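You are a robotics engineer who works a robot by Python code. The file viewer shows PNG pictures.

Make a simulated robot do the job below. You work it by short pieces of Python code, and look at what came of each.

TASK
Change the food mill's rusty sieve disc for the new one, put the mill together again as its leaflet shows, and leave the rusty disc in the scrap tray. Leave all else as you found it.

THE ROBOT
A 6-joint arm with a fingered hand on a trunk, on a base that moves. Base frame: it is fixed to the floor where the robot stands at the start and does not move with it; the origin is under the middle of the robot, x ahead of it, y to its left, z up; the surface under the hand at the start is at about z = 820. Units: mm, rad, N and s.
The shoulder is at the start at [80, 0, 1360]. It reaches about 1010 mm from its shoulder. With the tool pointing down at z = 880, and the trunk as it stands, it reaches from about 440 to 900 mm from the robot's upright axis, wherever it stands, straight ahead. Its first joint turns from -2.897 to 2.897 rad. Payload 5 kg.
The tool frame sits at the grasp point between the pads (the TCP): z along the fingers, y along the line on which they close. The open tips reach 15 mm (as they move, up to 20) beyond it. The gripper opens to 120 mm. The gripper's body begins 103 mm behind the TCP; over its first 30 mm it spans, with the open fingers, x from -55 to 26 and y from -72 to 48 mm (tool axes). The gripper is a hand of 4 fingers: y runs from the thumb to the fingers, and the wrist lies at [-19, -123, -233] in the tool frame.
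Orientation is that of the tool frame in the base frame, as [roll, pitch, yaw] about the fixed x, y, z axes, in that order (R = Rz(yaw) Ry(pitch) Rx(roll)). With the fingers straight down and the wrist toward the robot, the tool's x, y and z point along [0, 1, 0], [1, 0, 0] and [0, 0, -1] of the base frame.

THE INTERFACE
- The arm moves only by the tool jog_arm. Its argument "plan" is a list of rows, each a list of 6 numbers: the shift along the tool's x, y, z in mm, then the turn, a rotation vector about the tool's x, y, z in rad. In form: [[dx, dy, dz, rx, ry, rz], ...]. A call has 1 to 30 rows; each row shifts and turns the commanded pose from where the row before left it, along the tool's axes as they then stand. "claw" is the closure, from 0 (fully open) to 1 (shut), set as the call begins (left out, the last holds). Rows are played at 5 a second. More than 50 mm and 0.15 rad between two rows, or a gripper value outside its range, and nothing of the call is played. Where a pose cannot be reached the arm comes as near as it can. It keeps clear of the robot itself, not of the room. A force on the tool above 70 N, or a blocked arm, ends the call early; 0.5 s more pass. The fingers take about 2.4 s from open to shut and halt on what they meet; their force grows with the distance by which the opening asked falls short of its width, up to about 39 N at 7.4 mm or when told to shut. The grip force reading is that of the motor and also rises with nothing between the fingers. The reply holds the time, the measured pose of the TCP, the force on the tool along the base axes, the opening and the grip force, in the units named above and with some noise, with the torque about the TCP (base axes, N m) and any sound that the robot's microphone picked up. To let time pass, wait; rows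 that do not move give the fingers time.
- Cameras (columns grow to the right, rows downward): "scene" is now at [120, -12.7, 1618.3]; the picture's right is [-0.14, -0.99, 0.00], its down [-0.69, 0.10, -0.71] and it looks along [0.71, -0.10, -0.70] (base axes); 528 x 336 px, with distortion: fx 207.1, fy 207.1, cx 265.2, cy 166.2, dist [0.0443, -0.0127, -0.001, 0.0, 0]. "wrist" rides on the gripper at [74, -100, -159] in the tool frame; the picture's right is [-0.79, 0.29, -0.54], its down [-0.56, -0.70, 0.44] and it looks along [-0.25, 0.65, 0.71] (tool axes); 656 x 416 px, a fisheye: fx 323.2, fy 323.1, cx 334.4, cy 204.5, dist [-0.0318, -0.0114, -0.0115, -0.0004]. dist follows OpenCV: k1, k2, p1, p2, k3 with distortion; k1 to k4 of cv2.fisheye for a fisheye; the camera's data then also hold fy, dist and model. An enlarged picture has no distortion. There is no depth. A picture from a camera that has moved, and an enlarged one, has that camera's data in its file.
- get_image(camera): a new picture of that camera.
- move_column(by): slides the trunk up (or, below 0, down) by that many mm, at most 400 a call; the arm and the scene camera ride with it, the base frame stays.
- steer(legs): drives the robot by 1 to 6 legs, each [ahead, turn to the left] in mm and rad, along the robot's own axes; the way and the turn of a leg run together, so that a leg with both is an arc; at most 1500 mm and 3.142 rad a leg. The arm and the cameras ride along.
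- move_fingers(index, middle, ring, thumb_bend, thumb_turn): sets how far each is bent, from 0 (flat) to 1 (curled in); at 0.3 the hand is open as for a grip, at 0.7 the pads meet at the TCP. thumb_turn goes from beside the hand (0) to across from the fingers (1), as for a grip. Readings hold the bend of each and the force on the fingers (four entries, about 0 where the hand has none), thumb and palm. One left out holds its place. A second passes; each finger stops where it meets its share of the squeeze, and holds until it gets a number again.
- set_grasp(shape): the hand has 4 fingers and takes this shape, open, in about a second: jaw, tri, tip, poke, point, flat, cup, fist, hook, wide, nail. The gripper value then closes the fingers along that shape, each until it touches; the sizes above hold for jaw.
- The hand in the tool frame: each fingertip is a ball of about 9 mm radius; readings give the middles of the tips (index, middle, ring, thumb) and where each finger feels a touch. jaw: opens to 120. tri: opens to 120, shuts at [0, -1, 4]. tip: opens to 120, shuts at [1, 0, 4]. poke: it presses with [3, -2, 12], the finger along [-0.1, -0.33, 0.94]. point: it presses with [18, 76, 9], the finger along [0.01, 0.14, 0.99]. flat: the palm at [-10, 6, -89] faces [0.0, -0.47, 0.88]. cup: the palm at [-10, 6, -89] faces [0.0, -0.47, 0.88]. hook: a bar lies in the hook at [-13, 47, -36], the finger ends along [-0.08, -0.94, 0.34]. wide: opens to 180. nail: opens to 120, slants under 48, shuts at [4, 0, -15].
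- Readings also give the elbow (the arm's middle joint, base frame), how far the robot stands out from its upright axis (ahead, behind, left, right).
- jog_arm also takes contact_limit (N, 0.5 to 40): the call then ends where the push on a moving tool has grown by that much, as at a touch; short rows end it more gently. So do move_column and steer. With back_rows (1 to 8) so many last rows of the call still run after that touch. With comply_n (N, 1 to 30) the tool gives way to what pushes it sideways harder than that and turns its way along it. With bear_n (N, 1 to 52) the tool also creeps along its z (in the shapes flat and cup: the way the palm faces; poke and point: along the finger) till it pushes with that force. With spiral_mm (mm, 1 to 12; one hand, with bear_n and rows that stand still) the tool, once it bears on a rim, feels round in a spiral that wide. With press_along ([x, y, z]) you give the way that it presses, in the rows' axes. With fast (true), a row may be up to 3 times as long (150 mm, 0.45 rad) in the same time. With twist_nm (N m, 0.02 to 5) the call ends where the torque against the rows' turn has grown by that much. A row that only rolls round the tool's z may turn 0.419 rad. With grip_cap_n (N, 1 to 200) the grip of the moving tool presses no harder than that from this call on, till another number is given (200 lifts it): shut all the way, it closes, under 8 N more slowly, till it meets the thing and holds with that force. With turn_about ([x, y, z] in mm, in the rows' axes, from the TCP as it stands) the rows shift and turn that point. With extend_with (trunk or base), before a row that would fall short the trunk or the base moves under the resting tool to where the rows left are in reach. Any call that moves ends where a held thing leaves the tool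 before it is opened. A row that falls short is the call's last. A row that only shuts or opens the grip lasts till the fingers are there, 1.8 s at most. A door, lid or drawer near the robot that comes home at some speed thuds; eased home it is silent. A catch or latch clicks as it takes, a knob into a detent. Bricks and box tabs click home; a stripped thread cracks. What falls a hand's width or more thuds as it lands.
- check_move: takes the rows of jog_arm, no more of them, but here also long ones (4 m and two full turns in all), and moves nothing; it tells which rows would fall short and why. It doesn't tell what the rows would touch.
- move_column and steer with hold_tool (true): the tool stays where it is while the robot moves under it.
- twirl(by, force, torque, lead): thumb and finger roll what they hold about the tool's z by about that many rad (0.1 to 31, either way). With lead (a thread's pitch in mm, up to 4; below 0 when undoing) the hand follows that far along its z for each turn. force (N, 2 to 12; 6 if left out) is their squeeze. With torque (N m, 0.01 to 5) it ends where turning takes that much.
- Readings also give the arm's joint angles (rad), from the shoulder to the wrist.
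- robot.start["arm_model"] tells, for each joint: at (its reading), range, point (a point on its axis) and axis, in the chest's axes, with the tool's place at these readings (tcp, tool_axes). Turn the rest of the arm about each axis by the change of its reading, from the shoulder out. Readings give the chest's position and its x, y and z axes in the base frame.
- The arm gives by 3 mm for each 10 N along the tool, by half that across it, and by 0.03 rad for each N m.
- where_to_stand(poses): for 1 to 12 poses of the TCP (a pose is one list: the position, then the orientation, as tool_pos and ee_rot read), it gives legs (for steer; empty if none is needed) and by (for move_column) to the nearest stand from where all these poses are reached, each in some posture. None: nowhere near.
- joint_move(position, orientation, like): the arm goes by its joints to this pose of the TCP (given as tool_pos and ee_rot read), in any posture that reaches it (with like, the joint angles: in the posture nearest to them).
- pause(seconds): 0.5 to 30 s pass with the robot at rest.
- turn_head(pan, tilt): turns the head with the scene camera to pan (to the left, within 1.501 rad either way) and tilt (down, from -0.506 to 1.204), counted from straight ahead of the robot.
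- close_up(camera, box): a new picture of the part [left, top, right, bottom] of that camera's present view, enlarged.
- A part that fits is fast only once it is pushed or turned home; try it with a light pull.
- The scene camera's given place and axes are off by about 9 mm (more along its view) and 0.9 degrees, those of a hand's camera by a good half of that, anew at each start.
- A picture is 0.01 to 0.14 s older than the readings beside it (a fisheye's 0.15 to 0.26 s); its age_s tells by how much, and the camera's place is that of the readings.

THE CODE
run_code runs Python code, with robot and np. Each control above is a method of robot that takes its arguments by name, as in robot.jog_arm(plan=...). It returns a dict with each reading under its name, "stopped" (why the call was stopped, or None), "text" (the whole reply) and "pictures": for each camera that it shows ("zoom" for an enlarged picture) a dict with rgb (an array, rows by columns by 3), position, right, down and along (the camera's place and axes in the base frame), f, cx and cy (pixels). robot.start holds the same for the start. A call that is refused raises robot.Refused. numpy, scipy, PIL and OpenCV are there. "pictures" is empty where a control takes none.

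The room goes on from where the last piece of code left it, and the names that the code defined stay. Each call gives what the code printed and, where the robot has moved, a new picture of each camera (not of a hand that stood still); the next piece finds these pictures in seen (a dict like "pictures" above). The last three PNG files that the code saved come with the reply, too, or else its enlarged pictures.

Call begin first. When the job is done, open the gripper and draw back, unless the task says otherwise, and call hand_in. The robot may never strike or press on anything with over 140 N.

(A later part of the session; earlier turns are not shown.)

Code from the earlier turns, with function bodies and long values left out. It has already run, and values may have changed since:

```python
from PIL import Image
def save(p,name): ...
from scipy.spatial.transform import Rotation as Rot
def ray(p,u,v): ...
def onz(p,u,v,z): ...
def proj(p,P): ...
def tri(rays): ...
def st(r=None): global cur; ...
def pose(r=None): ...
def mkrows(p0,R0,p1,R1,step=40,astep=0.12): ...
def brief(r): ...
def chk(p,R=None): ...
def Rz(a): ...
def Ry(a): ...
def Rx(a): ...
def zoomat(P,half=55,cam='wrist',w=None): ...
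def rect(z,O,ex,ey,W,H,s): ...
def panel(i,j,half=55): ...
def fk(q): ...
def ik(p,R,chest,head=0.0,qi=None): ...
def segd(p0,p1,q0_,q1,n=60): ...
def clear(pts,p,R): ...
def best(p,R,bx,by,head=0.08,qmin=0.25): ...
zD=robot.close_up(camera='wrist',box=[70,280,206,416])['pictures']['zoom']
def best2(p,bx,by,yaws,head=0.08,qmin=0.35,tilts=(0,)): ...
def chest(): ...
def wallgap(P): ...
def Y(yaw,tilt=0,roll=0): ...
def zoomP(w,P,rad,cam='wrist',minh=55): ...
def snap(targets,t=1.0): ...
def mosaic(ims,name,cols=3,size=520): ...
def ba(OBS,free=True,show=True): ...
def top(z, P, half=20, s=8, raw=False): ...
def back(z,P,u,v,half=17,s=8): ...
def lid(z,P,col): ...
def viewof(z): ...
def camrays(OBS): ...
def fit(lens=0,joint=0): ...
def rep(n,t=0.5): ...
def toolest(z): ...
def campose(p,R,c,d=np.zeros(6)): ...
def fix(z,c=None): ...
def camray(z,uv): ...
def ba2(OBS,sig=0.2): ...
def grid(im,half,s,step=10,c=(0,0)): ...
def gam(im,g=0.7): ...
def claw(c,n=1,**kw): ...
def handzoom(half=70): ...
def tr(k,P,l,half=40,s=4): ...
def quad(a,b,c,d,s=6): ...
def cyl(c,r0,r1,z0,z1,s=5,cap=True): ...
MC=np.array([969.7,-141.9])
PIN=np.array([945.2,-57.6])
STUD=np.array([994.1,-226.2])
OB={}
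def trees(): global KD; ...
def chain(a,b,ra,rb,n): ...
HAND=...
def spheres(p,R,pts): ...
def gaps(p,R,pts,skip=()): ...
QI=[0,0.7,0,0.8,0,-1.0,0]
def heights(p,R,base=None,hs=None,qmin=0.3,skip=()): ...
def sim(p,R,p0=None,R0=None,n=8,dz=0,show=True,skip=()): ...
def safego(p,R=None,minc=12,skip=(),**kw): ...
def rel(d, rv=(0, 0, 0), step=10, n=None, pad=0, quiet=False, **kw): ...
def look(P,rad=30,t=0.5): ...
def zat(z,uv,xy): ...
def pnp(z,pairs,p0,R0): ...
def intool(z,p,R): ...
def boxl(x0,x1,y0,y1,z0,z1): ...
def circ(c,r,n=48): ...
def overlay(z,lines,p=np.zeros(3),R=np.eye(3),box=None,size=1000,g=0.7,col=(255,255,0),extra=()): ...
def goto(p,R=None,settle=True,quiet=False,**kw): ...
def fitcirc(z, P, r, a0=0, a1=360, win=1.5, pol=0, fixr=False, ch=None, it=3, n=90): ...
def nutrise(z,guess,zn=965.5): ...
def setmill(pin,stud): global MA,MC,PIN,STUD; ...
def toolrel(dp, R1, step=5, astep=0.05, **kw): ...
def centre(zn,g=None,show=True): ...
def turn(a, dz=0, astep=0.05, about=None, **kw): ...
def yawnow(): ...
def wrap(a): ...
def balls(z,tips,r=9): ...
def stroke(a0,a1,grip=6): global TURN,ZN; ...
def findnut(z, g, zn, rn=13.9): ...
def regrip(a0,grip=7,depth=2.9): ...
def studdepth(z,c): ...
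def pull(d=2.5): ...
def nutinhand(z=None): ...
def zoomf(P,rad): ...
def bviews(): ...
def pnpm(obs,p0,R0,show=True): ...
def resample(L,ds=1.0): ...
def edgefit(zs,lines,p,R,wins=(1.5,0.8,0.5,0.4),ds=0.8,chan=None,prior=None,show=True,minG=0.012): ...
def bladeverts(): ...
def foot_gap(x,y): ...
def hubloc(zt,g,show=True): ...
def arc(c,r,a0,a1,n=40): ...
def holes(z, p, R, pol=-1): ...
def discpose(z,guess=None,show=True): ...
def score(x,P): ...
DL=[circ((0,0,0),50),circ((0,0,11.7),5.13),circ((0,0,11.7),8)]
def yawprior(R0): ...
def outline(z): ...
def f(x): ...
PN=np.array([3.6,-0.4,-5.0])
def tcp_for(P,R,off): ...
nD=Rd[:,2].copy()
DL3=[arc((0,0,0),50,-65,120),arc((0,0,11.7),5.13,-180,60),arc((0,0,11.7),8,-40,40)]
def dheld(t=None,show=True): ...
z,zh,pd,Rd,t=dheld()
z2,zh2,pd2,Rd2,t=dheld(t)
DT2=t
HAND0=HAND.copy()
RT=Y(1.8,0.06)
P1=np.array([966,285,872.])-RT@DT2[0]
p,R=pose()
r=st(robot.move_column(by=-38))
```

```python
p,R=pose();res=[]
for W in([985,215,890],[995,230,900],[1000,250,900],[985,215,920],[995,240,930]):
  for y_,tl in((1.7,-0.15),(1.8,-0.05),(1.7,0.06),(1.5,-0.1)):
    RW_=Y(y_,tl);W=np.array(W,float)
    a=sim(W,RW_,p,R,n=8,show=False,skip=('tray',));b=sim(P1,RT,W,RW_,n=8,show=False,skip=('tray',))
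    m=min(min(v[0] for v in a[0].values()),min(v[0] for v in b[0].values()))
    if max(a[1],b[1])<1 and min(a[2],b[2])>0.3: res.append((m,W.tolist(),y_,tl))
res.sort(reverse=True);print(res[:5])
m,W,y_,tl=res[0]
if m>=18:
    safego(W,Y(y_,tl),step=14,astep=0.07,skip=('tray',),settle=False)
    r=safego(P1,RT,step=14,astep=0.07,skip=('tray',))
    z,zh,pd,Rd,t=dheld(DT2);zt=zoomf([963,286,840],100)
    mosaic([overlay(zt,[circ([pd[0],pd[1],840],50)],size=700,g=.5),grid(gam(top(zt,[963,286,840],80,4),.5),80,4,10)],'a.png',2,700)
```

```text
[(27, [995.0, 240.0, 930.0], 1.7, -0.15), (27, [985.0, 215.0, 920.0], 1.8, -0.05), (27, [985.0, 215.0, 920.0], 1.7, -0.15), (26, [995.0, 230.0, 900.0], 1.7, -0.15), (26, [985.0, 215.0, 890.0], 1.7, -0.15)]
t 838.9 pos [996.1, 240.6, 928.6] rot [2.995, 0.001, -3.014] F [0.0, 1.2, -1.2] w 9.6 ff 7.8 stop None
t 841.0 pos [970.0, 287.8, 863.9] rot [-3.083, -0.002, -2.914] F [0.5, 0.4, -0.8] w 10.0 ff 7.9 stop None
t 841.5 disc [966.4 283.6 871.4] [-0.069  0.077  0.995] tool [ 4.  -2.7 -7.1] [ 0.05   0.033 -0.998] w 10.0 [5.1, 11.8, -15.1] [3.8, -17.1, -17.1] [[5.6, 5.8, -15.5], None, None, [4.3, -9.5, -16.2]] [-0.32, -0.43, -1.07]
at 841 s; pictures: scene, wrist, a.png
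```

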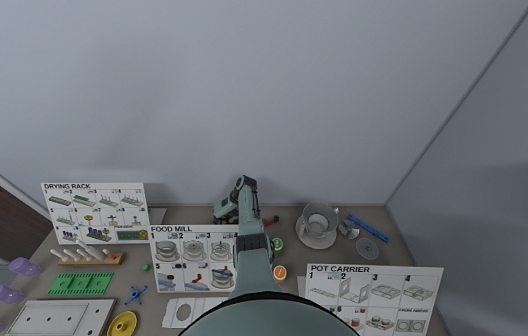

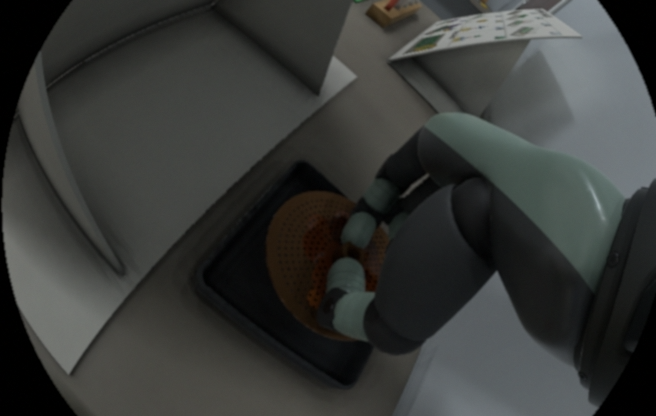

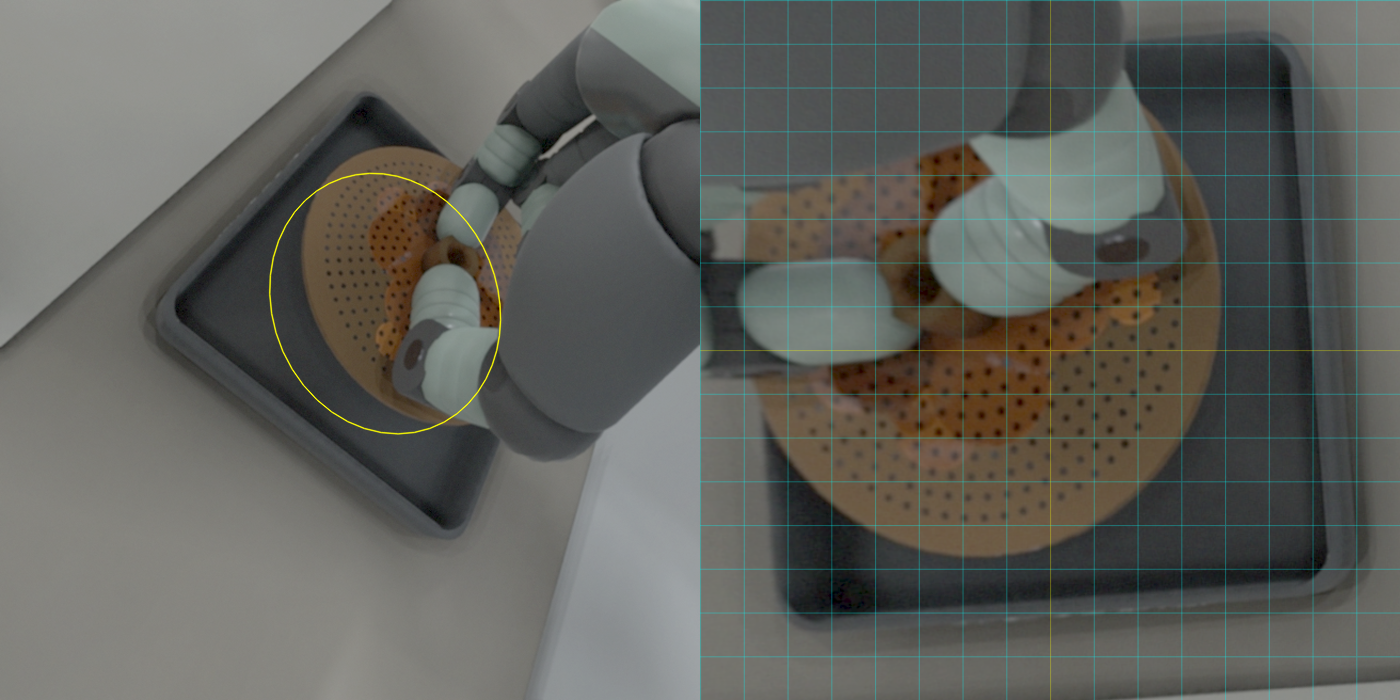

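```python
rel([1.5,2.5,-32],step=6,contact_limit=2.5)
r=rel([0,0,-14],step=1.5,contact_limit=2)
z,zh,pd,Rd,t=dheld(t);print(cur['joint angles'],cur['finger forces'])
zt=zoomf([963,286,840],100);save(zt,'a.png')
c,hd=chest();q,e,pts=ik(*pose(),c,hd);print(gaps(*pose(),pts,('tray',)))
```

```text
t 843.1 pos [968.1, 289.0, 833.2] rot [-3.083, -0.002, -2.914] F [-0.2, 0.4, -1.8] w 10.0 ff 7.7 stop None
t 845.9 pos [970.3, 290.0, 821.6] rot [-3.085, -0.002, -2.914] F [0.0, -0.2, -0.3] w 10.1 ff 8.2 stop stopped in row 10: the force on the tool changed by as much as was asked; the commanded pose now lies on the row's line, as far along as the tool got
t 846.4 disc [965.7 287.  827.4] [-0.016  0.033  0.999] tool [ 4.1 -2.  -5.8] [ 0.01  -0.021 -1.   ] w 10.1 [5.1, 11.8, -15.1] [4.2, -18.8, -17.0] [[4.8, 6.2, -12.7], None, None, [4.1, -9.7, -17.2]] [0.3, -0.15, 0.81]
[-0.131, 0.74, 0.0, 0.372, 0.639, -1.204, -1.855] [7.0, 0.1, 0.0, 0.1, 6.3, 0.0]
{'hand': (55, 'wall'), 'wrist': (46, 'wall'), 'fore': (25, 'fm'), 'up': (144, 'fm')}
at 846 s; pictures: scene, wrist, a.png
```

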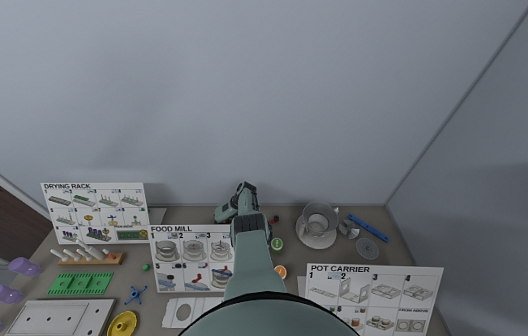

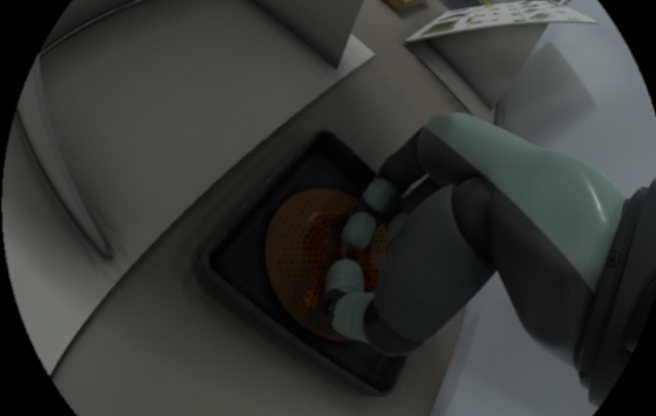

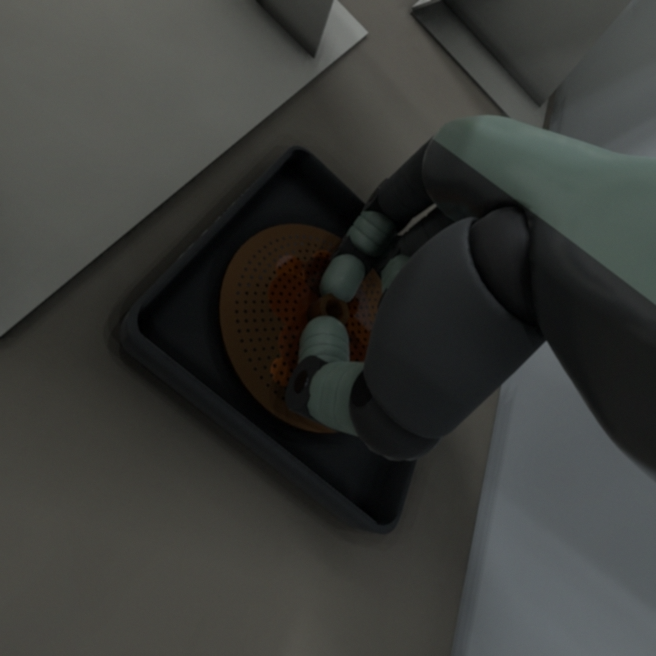

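```python
r=claw(0.82,4);brief(r);print(r['finger forces'])
rel([0,0,20],step=4,contact_limit=4)
p,R=pose()
safego(p+[5,0,40],step=15,skip=('tray',))
safego([985,260,990],step=20)
z=look([966,287,830],90);save(z,'a.png')
safego([985,150,1060],Y(1.2),step=25)
r=st(robot.move_column(by=38));print(r['chest position'])
```

```text
t 848.2 pos [968.9, 289.5, 821.8] rot [-3.083, -0.002, -2.914] F [0.3, 0.7, -0.4] w 21.9 ff 0.1 stop None
[0.0, 0.0, 0.1, 0.0, 0.1, 0.0]
t 849.6 pos [969.5, 289.1, 842.1] rot [-3.083, -0.002, -2.914] F [0.8, -0.7, 1.0] w 21.9 ff 0.1 stop None
t 851.2 pos [975.3, 288.9, 881.8] rot [-3.083, -0.002, -2.914] F [-0.2, 0.4, -0.7] w 21.9 ff 0.1 stop None
t 853.3 pos [985.0, 259.9, 988.3] rot [-3.083, -0.002, -2.914] F [-0.5, 0.4, 0.1] w 21.9 ff 0.1 stop None
t 855.9 pos [983.6, 149.8, 1060.3] rot [3.138, 0.002, 2.773] F [0.0, -0.5, 0.3] w 21.9 ff 0.0 stop None
[356.5, 60.1, 1558.1]
at 857 s; pictures: scene, wrist, a.png
```

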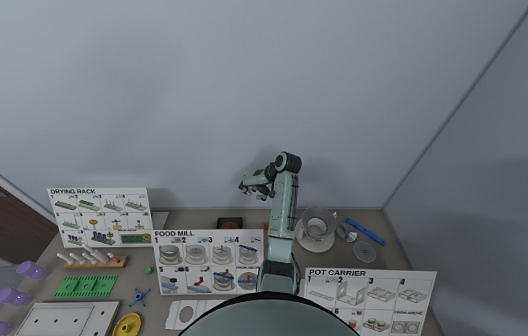

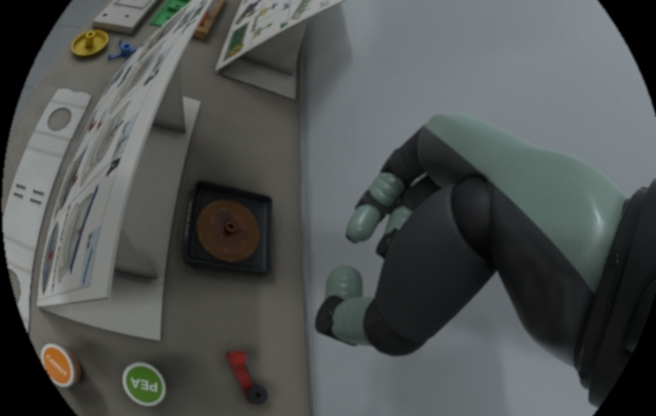

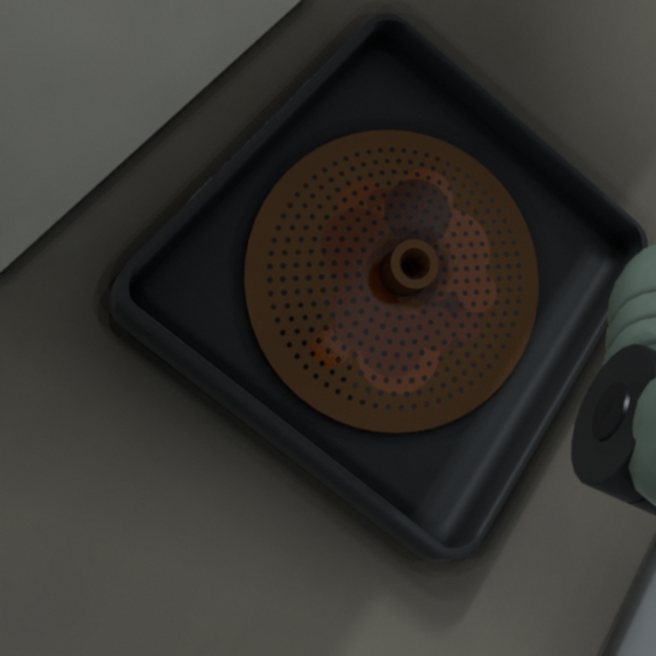

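```python
print(onz(zD,300,345,120),onz(zD,465,340,120))
def besth(P,R,b,skip=(),qmin=0.38):
    wr=np.array(P)+R@np.array([-19,-123,-233.]);sh=np.array(b[:2])+80*np.array([np.cos(b[2]),np.sin(b[2])]);d=np.linalg.norm(wr[:2]-sh)
    if d>740: return (-99,0,0,None)
    h=min(1559,wr[2]+np.sqrt(747**2-d**2));q,e,pts=ik(P,R,np.array([b[0],b[1],h]),b[2],qi=QI)
    if e>1: return (-98,0,0,None)
    g=gaps(P,R,pts,skip);return (min(v[0] for k,v in g.items() if k!='hand'),int(h),round(float(q[3]),2),g['hand'])
for bx in(300,330,360,390):
  for by in(-200,-130,-60):
    b=(bx,by,0.08)
    nd_=max([(besth([909,-370.5,816],Y(y_),b,('new',)),y_) for y_ in(-1.6,-1.9,-2.2)],key=lambda t:t[0][0])
    hp=max([(besth(np.r_[MC,891],Y(y_),b),y_) for y_ in(-1.9,-1.5,0.9,1.3)],key=lambda t:t[0][0])
    br=besth([1014,-398,814],Y(-0.667),b,('pbridge','new','pblade'))
    print(b,'new',nd_,'hop',hp,'bridge',br)
```

```text
[-128.175  139.682  120.   ] [-133.616 -162.74   120.   ]
(300, -200, 0.08) new ((43, 1507, 0.42, (17, 'pblade')), -2.2) hop ((70, 1496, 0.42, (-3, 'wall')), -1.9) bridge (28, 1557, 0.42, (40, 'mill'))
(300, -130, 0.08) new ((40, 1491, 0.42, (17, 'pblade')), -2.2) hop ((70, 1520, 0.42, (-3, 'wall')), -1.9) bridge (24, 1532, 0.42, (40, 'mill'))
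(300, -60, 0.08) new ((34, 1514, 0.42, (22, 'pblade')), -1.9) hop ((70, 1532, 0.42, (-3, 'wall')), -1.9) bridge (18, 1495, 0.41, (40, 'mill'))
(330, -200, 0.08) new ((50, 1543, 0.42, (17, 'pblade')), -2.2) hop ((70, 1542, 0.42, (-3, 'wall')), -1.9) bridge (6, 1559, 0.72, (40, 'mill'))
(330, -130, 0.08) new ((50, 1528, 0.42, (17, 'pblade')), -2.2) hop ((70, 1559, 0.49, (-3, 'wall')), -1.9) bridge (27, 1559, 0.48, (40, 'mill'))
(330, -60, 0.08) new ((48, 1502, 0.43, (17, 'pblade')), -2.2) hop ((70, 1559, 0.6, (-3, 'wall')), -1.9) bridge (29, 1528, 0.41, (40, 'mill'))
(360, -200, 0.08) new ((44, 1559, 0.62, (17, 'pblade')), -2.2) hop ((70, 1559, 0.65, (-3, 'wall')), -1.9) bridge (-6, 1559, 0.9, (40, 'mill'))
(360, -130, 0.08) new ((50, 1559, 0.46, (17, 'pblade')), -2.2) hop ((70, 1559, 0.79, (-3, 'wall')), -1.9) bridge (9, 1559, 0.74, (40, 'mill'))
(360, -60, 0.08) new ((50, 1537, 0.42, (17, 'pblade')), -2.2) hop ((70, 1559, 0.85, (-3, 'wall')), -1.9) bridge (38, 1557, 0.41, (40, 'mill'))
(390, -200, 0.08) new ((23, 1559, 0.84, (17, 'pblade')), -2.2) hop ((70, 1559, 0.88, (-3, 'wall')), -1.9) bridge (-13, 1559, 1.04, (40, 'mill'))
(390, -130, 0.08) new ((34, 1559, 0.75, (17, 'pblade')), -2.2) hop ((61, 1559, 0.98, (-3, 'wall')), -1.9) bridge (-2, 1559, 0.91, (40, 'mill'))
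(390, -60, 0.08) new ((50, 1559, 0.54, (17, 'pblade')), -2.2) hop ((56, 1559, 1.03, (-3, 'wall')), -1.9) bridge (19, 1559, 0.69, (40, 'mill'))
at 857 s; pictures: none, as the robot has not moved
```

```python
b=(335,-90,0.08)
for y_ in(-1.7,-1.9,-2.05,-2.2): print('new',y_,besth([909,-370.5,816],Y(y_),b,('new',)))
for y_ in(-1.6,-1.4,-1.2,0.9,1.2): print('hop',y_,besth(np.r_[MC,891],Y(y_),b))
print('bridge',besth([1014,-398,814],Y(-0.667),b,('pbridge','new','pblade')),'blade',besth([995,-305,893],Y(0.3),b,('pblade',)))
safego([960,-120,1110],Y(0.0),step=25)
p,R=pose()
for bb in((356,60,0.08),(356,60,0.8),(356,60,1.43),(345,-15,1.43),(335,-90,1.43),(335,-90,0.7),(335,-90,0.08)): print(bb,heights(p,R,base=bb,hs=[1558]))
```

```text
new -1.7 (10, 1559, 0.73, (26, 'mill'))
new -1.9 (41, 1559, 0.49, (22, 'pblade'))
new -2.05 (50, 1543, 0.42, (19, 'pblade'))
new -2.2 (50, 1521, 0.42, (17, 'pblade'))
hop -1.6 (58, 1559, 0.91, (10, 'mill'))
hop -1.4 (42, 1559, 1.05, (10, 'mill'))
hop -1.2 (29, 1559, 1.16, (8, 'mill'))
hop 0.9 (39, 1559, 1.03, (10, 'mill'))
hop 1.2 (66, 1559, 0.8, (10, 'mill'))
bridge (33, 1549, 0.41, (40, 'mill')) blade (37, 1559, 0.99, (42, 'mill'))
t 860.1 pos [958.7, -119.6, 1110.4] rot [-3.141, 0.001, 1.569] F [-0.6, 0.0, 0.2] w 21.9 ff 0.1 stop None
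(356, 60, 0.08) [(1558, 1.91, {'hand': (104, 'wall'), 'wrist': (205, 'wall'), 'fore': (114, 'pc'), 'up': (136, 'pc')})]
(356, 60, 0.8) [(1558, 1.75, {'hand': (104, 'wall'), 'wrist': (205, 'wall'), 'fore': (125, 'pc'), 'up': (149, 'pc')})]
(356, 60, 1.43) [(1558, 1.57, {'hand': (104, 'wall'), 'wrist': (205, 'wall'), 'fore': (143, 'pc'), 'up': (171, 'pc')})]
(345, -15, 1.43) [(1558, 1.66, {'hand': (104, 'wall'), 'wrist': (205, 'wall'), 'fore': (139, 'pc'), 'up': (166, 'pc')})]
(335, -90, 1.43) [(1558, 1.72, {'hand': (104, 'wall'), 'wrist': (205, 'wall'), 'fore': (140, 'pc'), 'up': (170, 'pc')})]
(335, -90, 0.7) [(1558, 1.9, {'hand': (104, 'wall'), 'wrist': (205, 'wall'), 'fore': (125, 'pc'), 'up': (153, 'pc')})]
(335, -90, 0.08) [(1558, 1.99, {'hand': (104, 'wall'), 'wrist': (205, 'wall'), 'fore': (121, 'pc'), 'up': (151, 'pc')})]
at 860 s; pictures: scene, wrist
```

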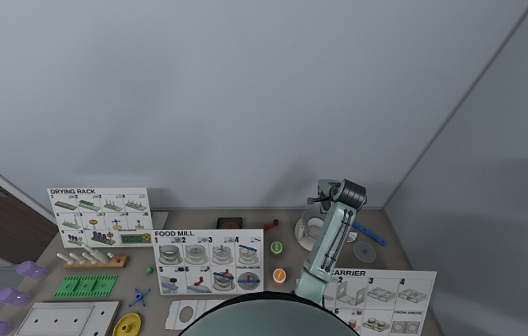

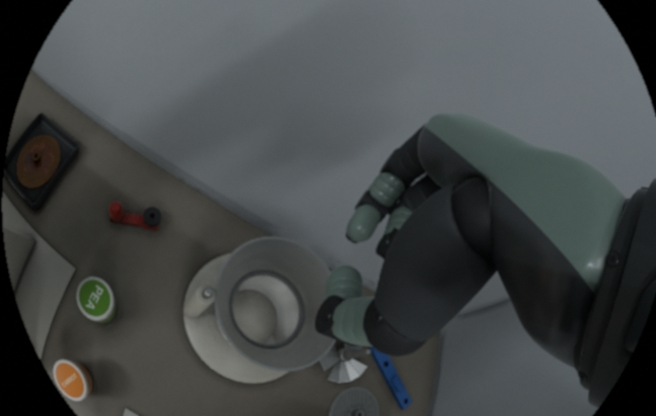

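```python
safego([990,-120,1070],Y(0.0),step=25)
c,hd=chest();d=c[:2]-np.array([335,-90]);a=np.arctan2(d[1],d[0])
r=st(robot.steer(legs=[[0,float(a-hd)],[-float(np.linalg.norm(d)),0],[0,float(0.08-a)]],hold_tool=True));brief(r)
r=st(robot.pause(seconds=1));print(r['chest position'],chest()[1],r['joint angles'])
RN=Y(-2.0,-0.02);b=np.r_[chest()[0][:2],chest()[1]]
print(besth([909,-370.5,816],RN,b,('new',)))
sim([930,-330,1040],Y(-1.2));sim([909,-370,1000],RN,np.array([930,-330,1040.]),Y(-1.2))
for dz in(0,-10,-20):sim([909,-370,816],RN,np.array([909,-370,1000.]),RN,dz=dz,n=12,skip=('new',))
```

```text
t 861.7 pos [990.1, -122.0, 1069.5] rot [-3.141, 0.001, 1.569] F [0.2, -0.8, 0.4] w 21.9 ff 0.1 stop None
t 887.2 pos [991.1, -111.4, 1070.0] rot [-3.14, 0.004, 1.583] F [-0.7, 0.3, 0.6] w 21.9 ff 0.1 stop None
[335.8, -88.7, 1558.0] 0.10549983832618233 [0.216, 0.25, 0.0, 1.824, 0.073, -1.433, -0.11]
(47, 1546, 0.42, (19, 'pblade'))
gaps {'hand': (80, 'wall'), 'wrist': (156, 'pc'), 'fore': (94, 'pc'), 'up': (146, 'pc')} ikerr 0.0 q [ 0.41  0.27  0.    1.7  -0.49 -1.54  0.8 ]
gaps {'hand': (77, 'wall'), 'wrist': (145, 'wall'), 'fore': (83, 'pc'), 'up': (115, 'pc')} ikerr 0.0 q [ 0.41  0.45  0.    1.29 -0.68 -1.79  1.56]
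gaps {'hand': (19, 'pblade'), 'wrist': (47, 'mill'), 'fore': (48, 'pc'), 'up': (114, 'pc')} ikerr 2.3 q [ 0.41  0.73  0.    0.21 -0.73 -1.15  2.08]
gaps {'hand': (19, 'pblade'), 'wrist': (47, 'mill'), 'fore': (39, 'pc'), 'up': (106, 'pc')} ikerr 0.0 q [ 0.41  0.65  0.    0.4  -0.7  -1.24  2.  ]
gaps {'hand': (19, 'pblade'), 'wrist': (47, 'mill'), 'fore': (30, 'pc'), 'up': (98, 'pc')} ikerr 0.0 q [ 0.41  0.6   0.    0.54 -0.69 -1.31  1.94]
at 888 s; pictures: scene, wrist
```

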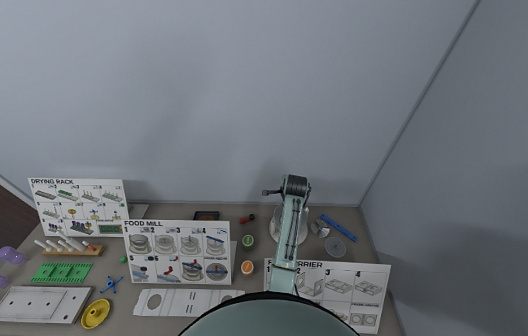

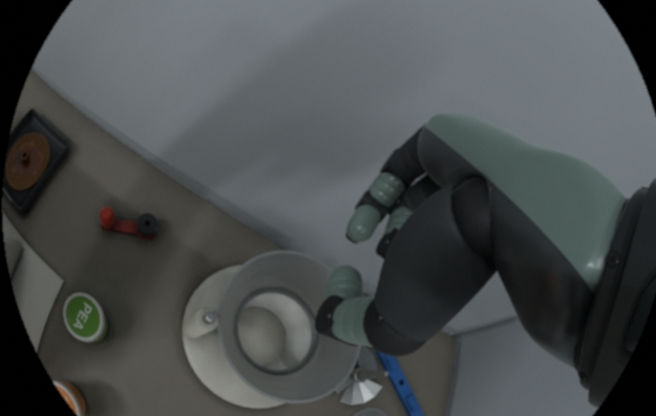

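```python
HTIP=HAND0.copy()
HNAIL=np.vstack([HAND0[5:],chain([3,-24,-17],[3,-51,-31],10,13,4),chain([3,-51,-31],[3,-55,-75],13,22,5),chain([4,24,-15],[6,45,-45],10,12,4)]);HAND=HNAIL
RHP=Y(-1.55,-0.02)
safego([985,-190,1030],RHP,step=25)
V=snap(dict(hop=(np.r_[MC,910],85),stud=(np.r_[STUD,960],25),pin=(np.r_[PIN,955],25)),0.5)
for zz,r_ in((944,79),(944,76.5),(895,45.5),(897,51)):
    print(zz,r_,fitcirc(V['hop'],np.r_[MC,zz],r_,-180,20,2))
mosaic([overlay(V['hop'],[circ(np.r_[MC,944],76.5),circ(np.r_[MC,897],51)],size=700,g=.6)]+[grid(gam(top(V[k],P,15,16),.6),15,16,5) for k,P in(('stud',np.r_[STUD,968]),('pin',np.r_[PIN,960])) if k in V],'a.png',3,600)
RN=Y(-1.9,-0.02);PNW=np.array([909,-370.5,822.6])
sim(tcp_for(PNW,RN,PN),RN,tcp_for(PNW+[0,0,180],RN,PN),RN,n=12,skip=('new',))
sim(tcp_for(np.r_[MC,897],RHP,np.array([3.6,-2.5,-6.5])),RHP,np.r_[MC,1000],RHP,n=12)
safego(tcp_for(PNW+[0,0,190],RN,PN),RN,step=25)
claw(0.76,2)
safego(tcp_for(PNW+[0,0,35],RN,PN),RN,step=15,skip=('new',))
z=look(PNW,60);zh=zoomf(PNW+[0,0,10],22)
R0_=Rz(-1.9+np.pi/2)
pd,Rd=edgefit([z,zh],[arc((0,0,0),50,-90,130),circ((0,0,11.7),5.13),arc((0,0,11.7),8,-160,40)],PNW,R0_,wins=(3,2,1,0.6,0.4),prior=lambda P,Rn:150*Rot.from_matrix(R0_.T@Rn).as_rotvec(),minG=0.006);print(intool(z,pd,Rd)[0],intool(z,pd,Rd)[1][:,2],cur['fingertips'],cur['width'])
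Image.fromarray(np.hstack([overlay(i,DL,pd,Rd,size=656,g=.55) for i in(z,zh)])).save('b.png')
```

```text
t 892.0 pos [984.4, -188.2, 1030.6] rot [3.124, -0.002, 0.027] F [0.1, -0.1, 0.2] w 21.9 ff 0.2 stop None
944 79 (array([ 981.78 , -143.966,  944.   ]), np.float64(78.60737413960067), np.float64(0.11134890424852983))
944 76.5 (array([ 983.091, -145.053,  944.   ]), np.float64(77.08339154898606), np.float64(0.15645681304648917))
895 45.5 (array([ 981.875, -143.716,  895.   ]), np.float64(44.58954244786937), np.float64(0.1033444682072151))
897 51 (array([ 981.704, -143.241,  897.   ]), np.float64(50.83986207211504), np.float64(0.18188800041507847))
gaps {'hand': (13, 'pblade'), 'wrist': (50, 'mill'), 'fore': (31, 'pc'), 'up': (114, 'pc')} ikerr 0.0 q [ 0.41  0.57  0.    0.53 -0.72 -1.22  1.89]
gaps {'hand': (1, 'mill'), 'wrist': (66, 'mill'), 'fore': (49, 'pc'), 'up': (106, 'pc')} ikerr 0.0 q [-0.01  0.46  0.    0.96 -0.66 -1.51  1.73]
t 895.0 pos [904.5, -370.6, 1007.1] rot [3.124, -0.001, -0.331] F [0.1, -0.3, 0.3] w 21.9 ff 0.0 stop None
t 898.9 pos [905.9, -371.4, 851.5] rot [3.118, 0.001, -0.334] F [0.0, 0.0, -0.1] w 28.3 ff 0.1 stop None
edge pos [ 908.5 -370.3  821. ] rpy [  0.2   0.3 -18.9] n 409 med 0.042
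[ 2.147 -1.694 30.592] [ 0.005  0.027 -1.   ] [[4.2, 23.9, -15.3], [-12.1, -3.2, -56.5], [-33.3, -8.6, -66.1], [3.4, -24.3, -15.8]] 28.3
at 899 s; pictures: scene, wrist, a.png, b.png
```

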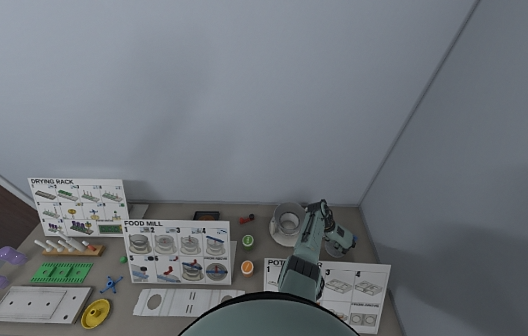

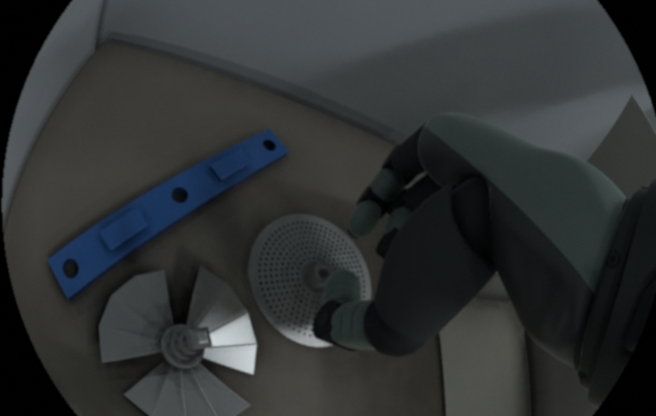

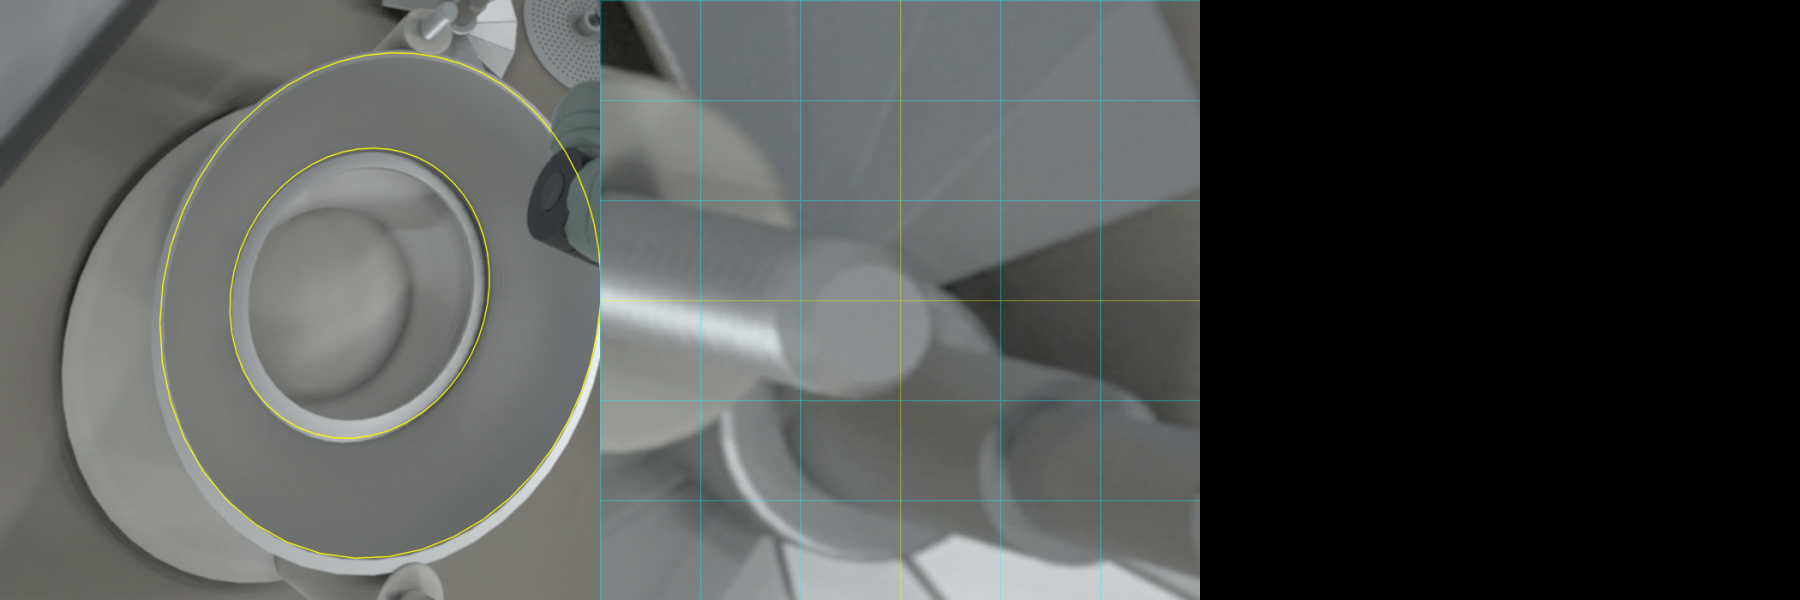

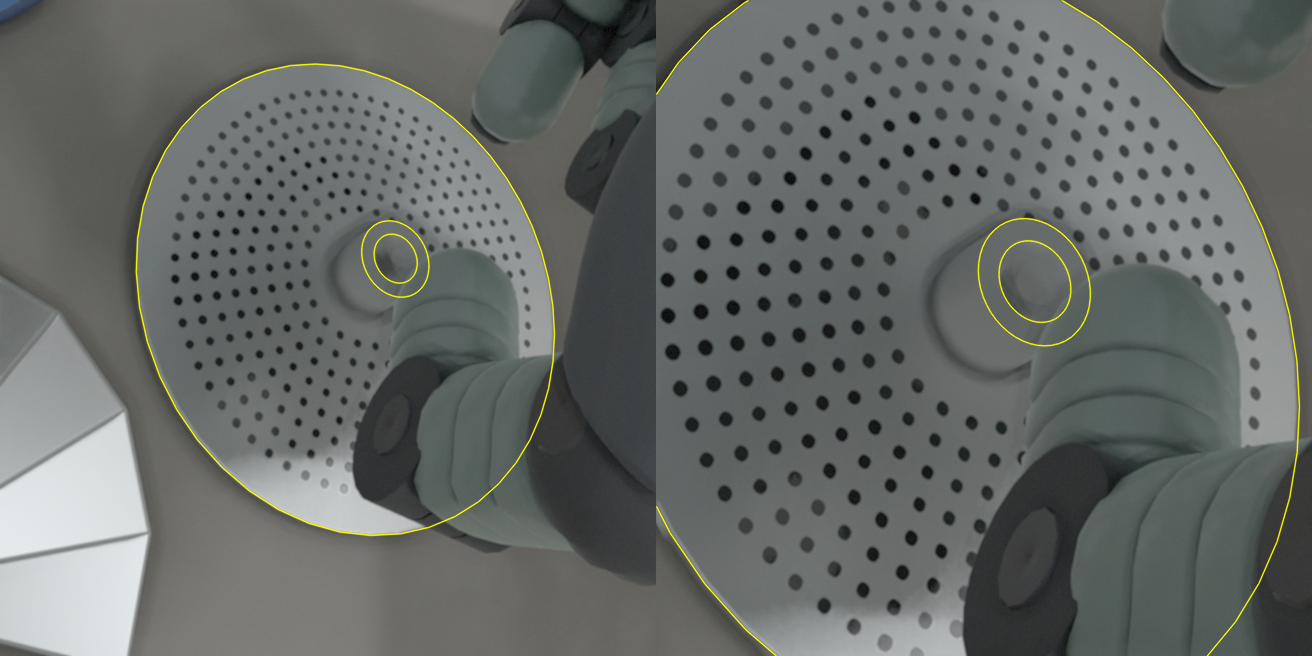

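```python
c,hd=chest();P_=tcp_for(np.r_[MC,897],RHP,np.array([3.6,-2.5,-6.5]))
for y_ in(-1.7,-1.55,-1.4):
    R_=Y(y_,-0.03);P_=tcp_for(np.r_[MC,897],R_,np.array([3.6,-2.5,-6.5]));S=HAND[:,:3]@R_.T+P_;d,i=KD['mill'].query(S);g=d-HAND[:,3];j=np.argsort(g)[:3];print(y_,[(HAND[k].round(0).tolist(),round(g[k],1),OB['mill'][i[k]].round(0).tolist()) for k in j])
R=pose()[1];R1=Y(-1.9,-0.045)
p=pose()[0];tgt=tcp_for(pd+[0,0,10],R1,np.array([3.8,-0.8,-6]));pe=toolest(z)[0]
r=toolrel(tgt-pe,R1,step=4,contact_limit=2);brief(r)
r=rel([0,0,-14],step=1,contact_limit=3)
z=look(PNW,60);zh=zoomf(PNW+[0,0,10],22);print(cur['mean force'],cur['finger forces'],cur.get('touch'),cur['fingertips'],cur['joint angles'])
pd,Rd=edgefit([z,zh],[arc((0,0,0),50,-90,130),circ((0,0,11.7),5.13),arc((0,0,11.7),8,-160,40)],pd,R0_,wins=(2,1,0.6,0.4),prior=lambda P,Rn:150*Rot.from_matrix(R0_.T@Rn).as_rotvec(),minG=0.006);print(intool(z,pd,Rd)[0],intool(z,pd,Rd)[1][:,2])
Image.fromarray(np.hstack([overlay(i,DL,pd,Rd,size=656,g=.55) for i in(z,zh)])).save('b.png')
```

```text
-1.7 [([3.0, -51.0, -31.0, 13.0], np.float64(0.3), [991.0, -85.0, 913.0]), ([3.0, -51.0, -31.0, 13.0], np.float64(0.3), [991.0, -85.0, 913.0]), ([3.0, -52.0, -42.0, 15.0], np.float64(2.4), [989.0, -79.0, 922.0])]
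-1.55 [([3.0, -51.0, -31.0, 13.0], np.float64(0.3), [981.0, -84.0, 913.0]), ([3.0, -51.0, -31.0, 13.0], np.float64(0.3), [981.0, -84.0, 913.0]), ([3.0, -52.0, -42.0, 15.0], np.float64(2.4), [979.0, -79.0, 922.0])]
-1.4 [([3.0, -51.0, -31.0, 13.0], np.float64(0.2), [972.0, -85.0, 913.0]), ([3.0, -51.0, -31.0, 13.0], np.float64(0.2), [972.0, -85.0, 913.0]), ([3.0, -52.0, -42.0, 15.0], np.float64(2.4), [969.0, -80.0, 922.0])]
t 901.3 pos [903.8, -370.1, 826.1] rot [3.096, 0.003, -0.325] F [0.8, -0.2, 0.5] w 28.3 ff 0.1 stop None
t 904.2 pos [904.3, -371.8, 816.1] rot [3.101, 0.003, -0.326] F [-0.4, 0.1, 0.7] w 29.3 ff 0.1 stop stopped in row 12: the force on the tool changed by as much as was asked; the commanded pose now lies on the row's line, as far along as the tool got
[0.0, 0.2, 1.64] [0.0, 0.0, 0.1, 0.1, 1.9, 0.0] [None, None, None, [3.4, -25.4, -7.2]] [[4.2, 23.9, -15.3], [-12.1, -3.2, -56.5], [-33.3, -8.6, -66.1], [3.8, -24.7, -16.0]] [0.407, 0.576, 0.0, 0.508, -0.744, -1.216, 1.909]
edge pos [ 907.7 -370.   821.7] rpy [  0.2   0.4 -18.9] n 358 med 0.047
[ 3.603 -1.446 -5.956] [ 0.005  0.045 -0.999]
at 905 s; pictures: scene, wrist, b.png
```

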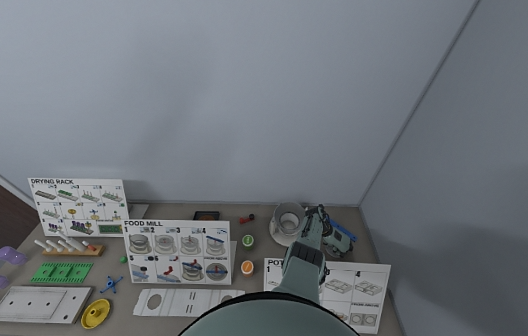

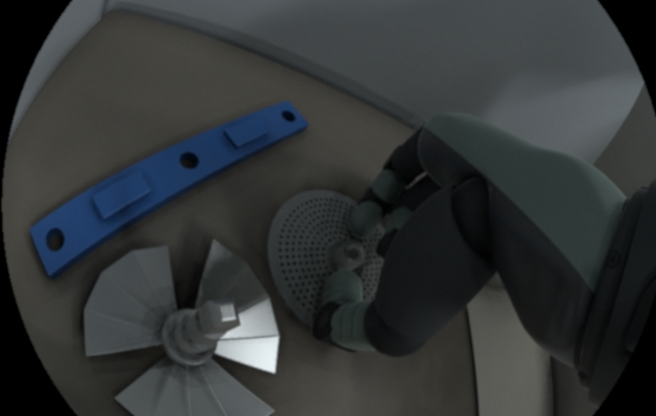

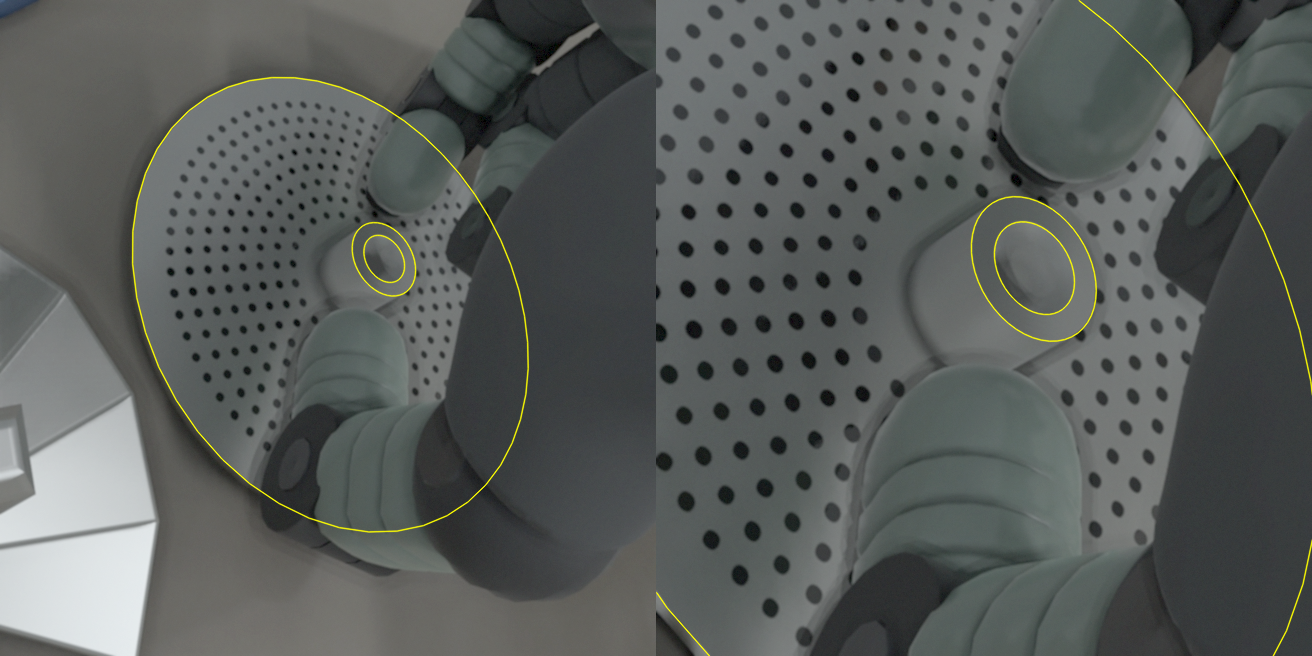

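```python
r=claw(1.0,6,grip_cap_n=12);brief(r);print(r['fingertips'],r['finger forces'],r.get('touch'),r.get('mean force'))
r=rel([0,0,7],step=2,pad=2,contact_limit=6)
z,zh,pd,Rd,t=dheld((np.array([3.8,-2,-6.5]),np.diag([1,-1,-1.])))
st(robot.pause(seconds=6))
z2,zh2,pd2,Rd2,t=dheld(t)
mosaic([overlay(i,DL3,a,b,size=560,g=.55) for i,a,b in((z,pd,Rd),(zh,pd,Rd),(z2,pd2,Rd2),(zh2,pd2,Rd2))],'a.png',2,560)
```

```text
t 907.0 pos [903.3, -370.2, 815.2] rot [3.098, 0.004, -0.324] F [0.8, 1.0, -0.3] w 8.6 ff 11.3 stop None
[[5.4, 12.0, -14.9], [-10.6, -3.0, -68.5], [-32.7, -6.6, -76.5], [3.4, -17.6, -16.5]] [10.2, 0.0, 0.0, 0.0, 10.6, 0.1] [[3.5, 4.9, -14.4], None, None, [3.4, -9.5, -17.2]] [0.05, 0.16, 0.88]
t 908.4 pos [903.4, -371.0, 822.2] rot [3.098, 0.004, -0.324] F [-0.5, 0.1, -0.8] w 8.9 ff 11.9 stop None
t 908.9 disc [ 909.5 -370.3  829.2] [ 0.045 -0.004  0.999] tool [ 4.6 -2.8 -6.7] [ 0.04   0.033 -0.999] w 8.9 [5.4, 12.0, -14.9] [3.4, -17.6, -16.5] [[4.9, 4.9, -15.2], None, None, [2.6, -10.0, -16.3]] [0.22, -0.04, -0.66]
t 915.4 disc [ 909.9 -370.3  829.3] [ 0.042 -0.002  0.999] tool [ 5.  -3.  -6.8] [ 0.038  0.032 -0.999] w 8.9 [5.4, 12.0, -14.9] [3.4, -17.6, -16.5] [[5.0, 5.5, -15.2], None, None, [3.2, -10.3, -16.4]] [0.13, 0.37, -0.66]
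at 915 s; pictures: scene, wrist, a.png
```

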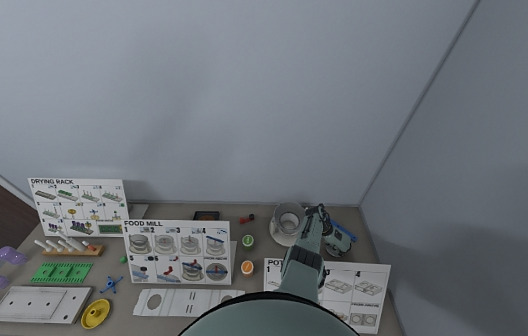

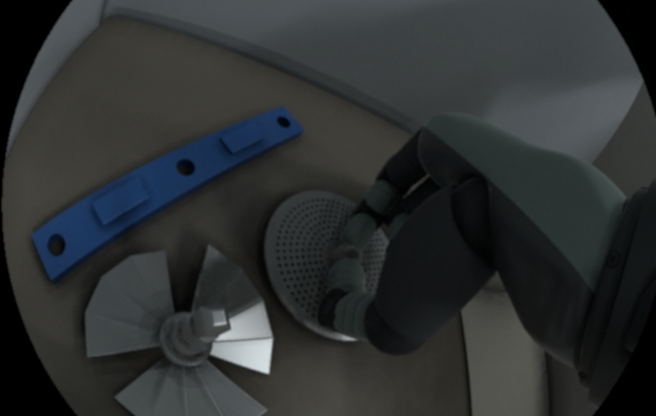

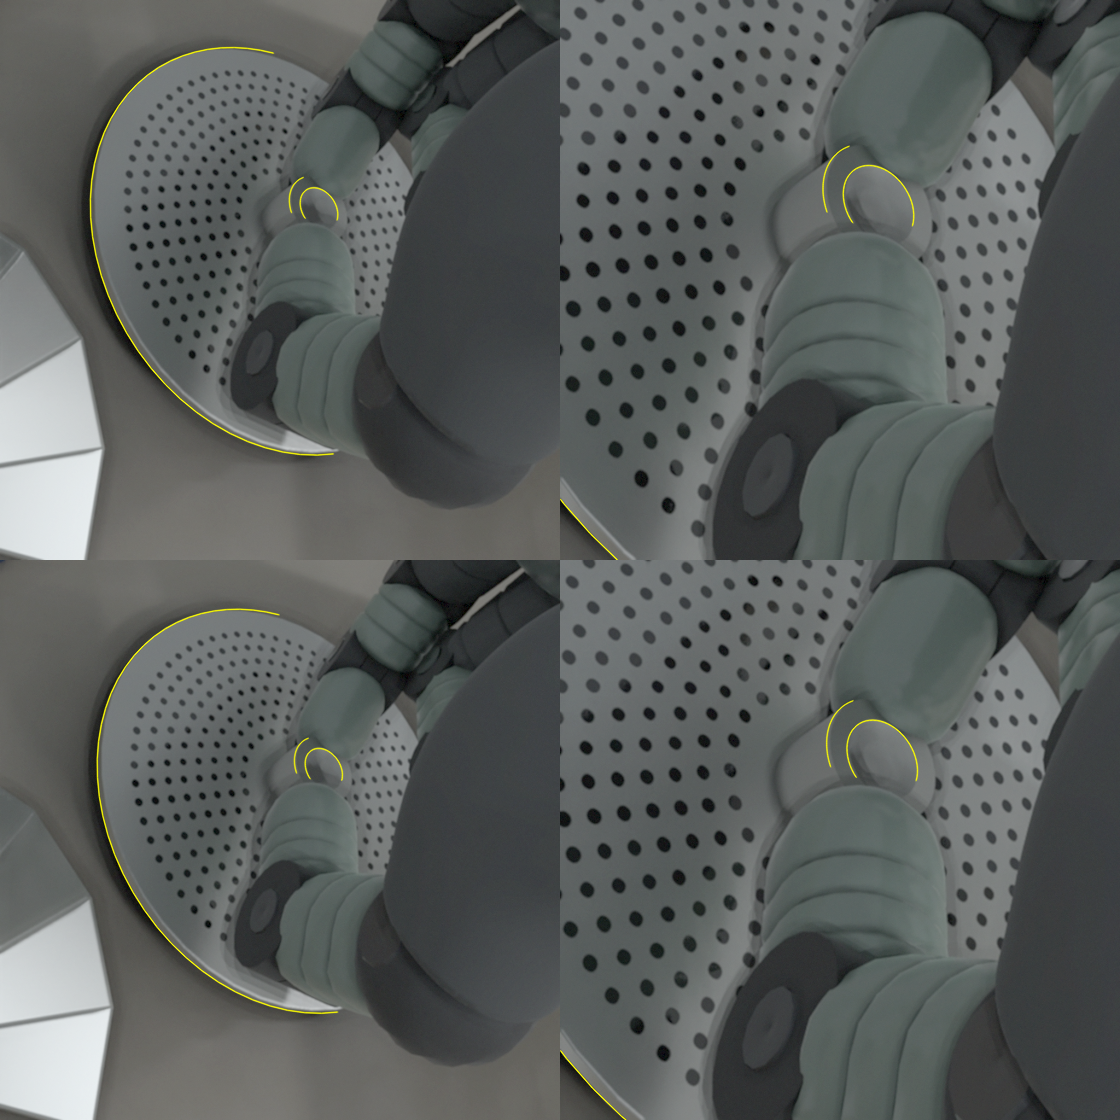

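```python
DT3=t;del OB['new'];trees()
HAND=np.vstack([HAND0[5:],chain([3,-18,-17],[3,-45,-31],10,13,4),chain([3,-45,-31],[3,-55,-75],13,22,5),chain([4,14,-15],[6,40,-45],10,12,4)])
RHP=Y(-1.55,-0.035)
p,R=pose()
r=safego(p+[-4,-3,165],step=20,minc=8,settle=False)
assert not r['stopped']
r=safego(tcp_for([982,-144,995],RHP,DT3[0]),RHP,step=22,astep=0.06)
assert not r['stopped']
r=safego(tcp_for([982,-144,930],RHP,DT3[0]),RHP,step=12,minc=3)
z,zh,pd,Rd,t=dheld(DT3);zt=zoomf(np.r_[MC,925],85)
print(fitcirc(zt,np.r_[MC,944],78.7,-70,100,2.5),fitcirc(zt,np.r_[MC,944],75.5,-70,100,2))
mosaic([overlay(zt,[circ(np.r_[982,-144,944],78.7),circ(np.r_[982,-144,897],51)],size=700,g=.55),overlay(z,DL3,pd,Rd,size=700,g=.55)],'a.png',2,700)
```

```text
t 917.6 pos [898.5, -374.0, 987.5] rot [3.099, 0.004, -0.325] F [0.1, 0.1, -1.2] w 8.9 ff 12.3 stop None
t 920.9 pos [977.5, -146.5, 987.5] rot [3.106, -0.004, 0.014] F [-0.2, 0.4, -0.6] w 8.9 ff 12.1 stop None
t 922.9 pos [978.1, -147.2, 923.1] rot [3.105, -0.001, 0.022] F [0.4, -0.3, -0.3] w 8.9 ff 12.2 stop None
t 923.4 disc [ 983.  -144.6  929.4] [-0.001 -0.026  1.   ] tool [ 5.1 -2.6 -5.8] [-0.001  0.062 -0.998] w 8.9 [5.2, 10.6, -14.7] [3.4, -17.6, -16.5] [[5.1, 4.8, -14.3], None, None, [4.2, -9.9, -16.2]] [-0.18, 0.02, -0.69]
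(array([ 982.125, -143.986,  944.   ]), np.float64(78.95749214287612), np.float64(0.062912261336038)) (array([ 982.257, -143.847,  944.   ]), np.float64(75.7713850198018), np.float64(0.06857485259182994))
at 923 s; pictures: scene, wrist, a.png
```

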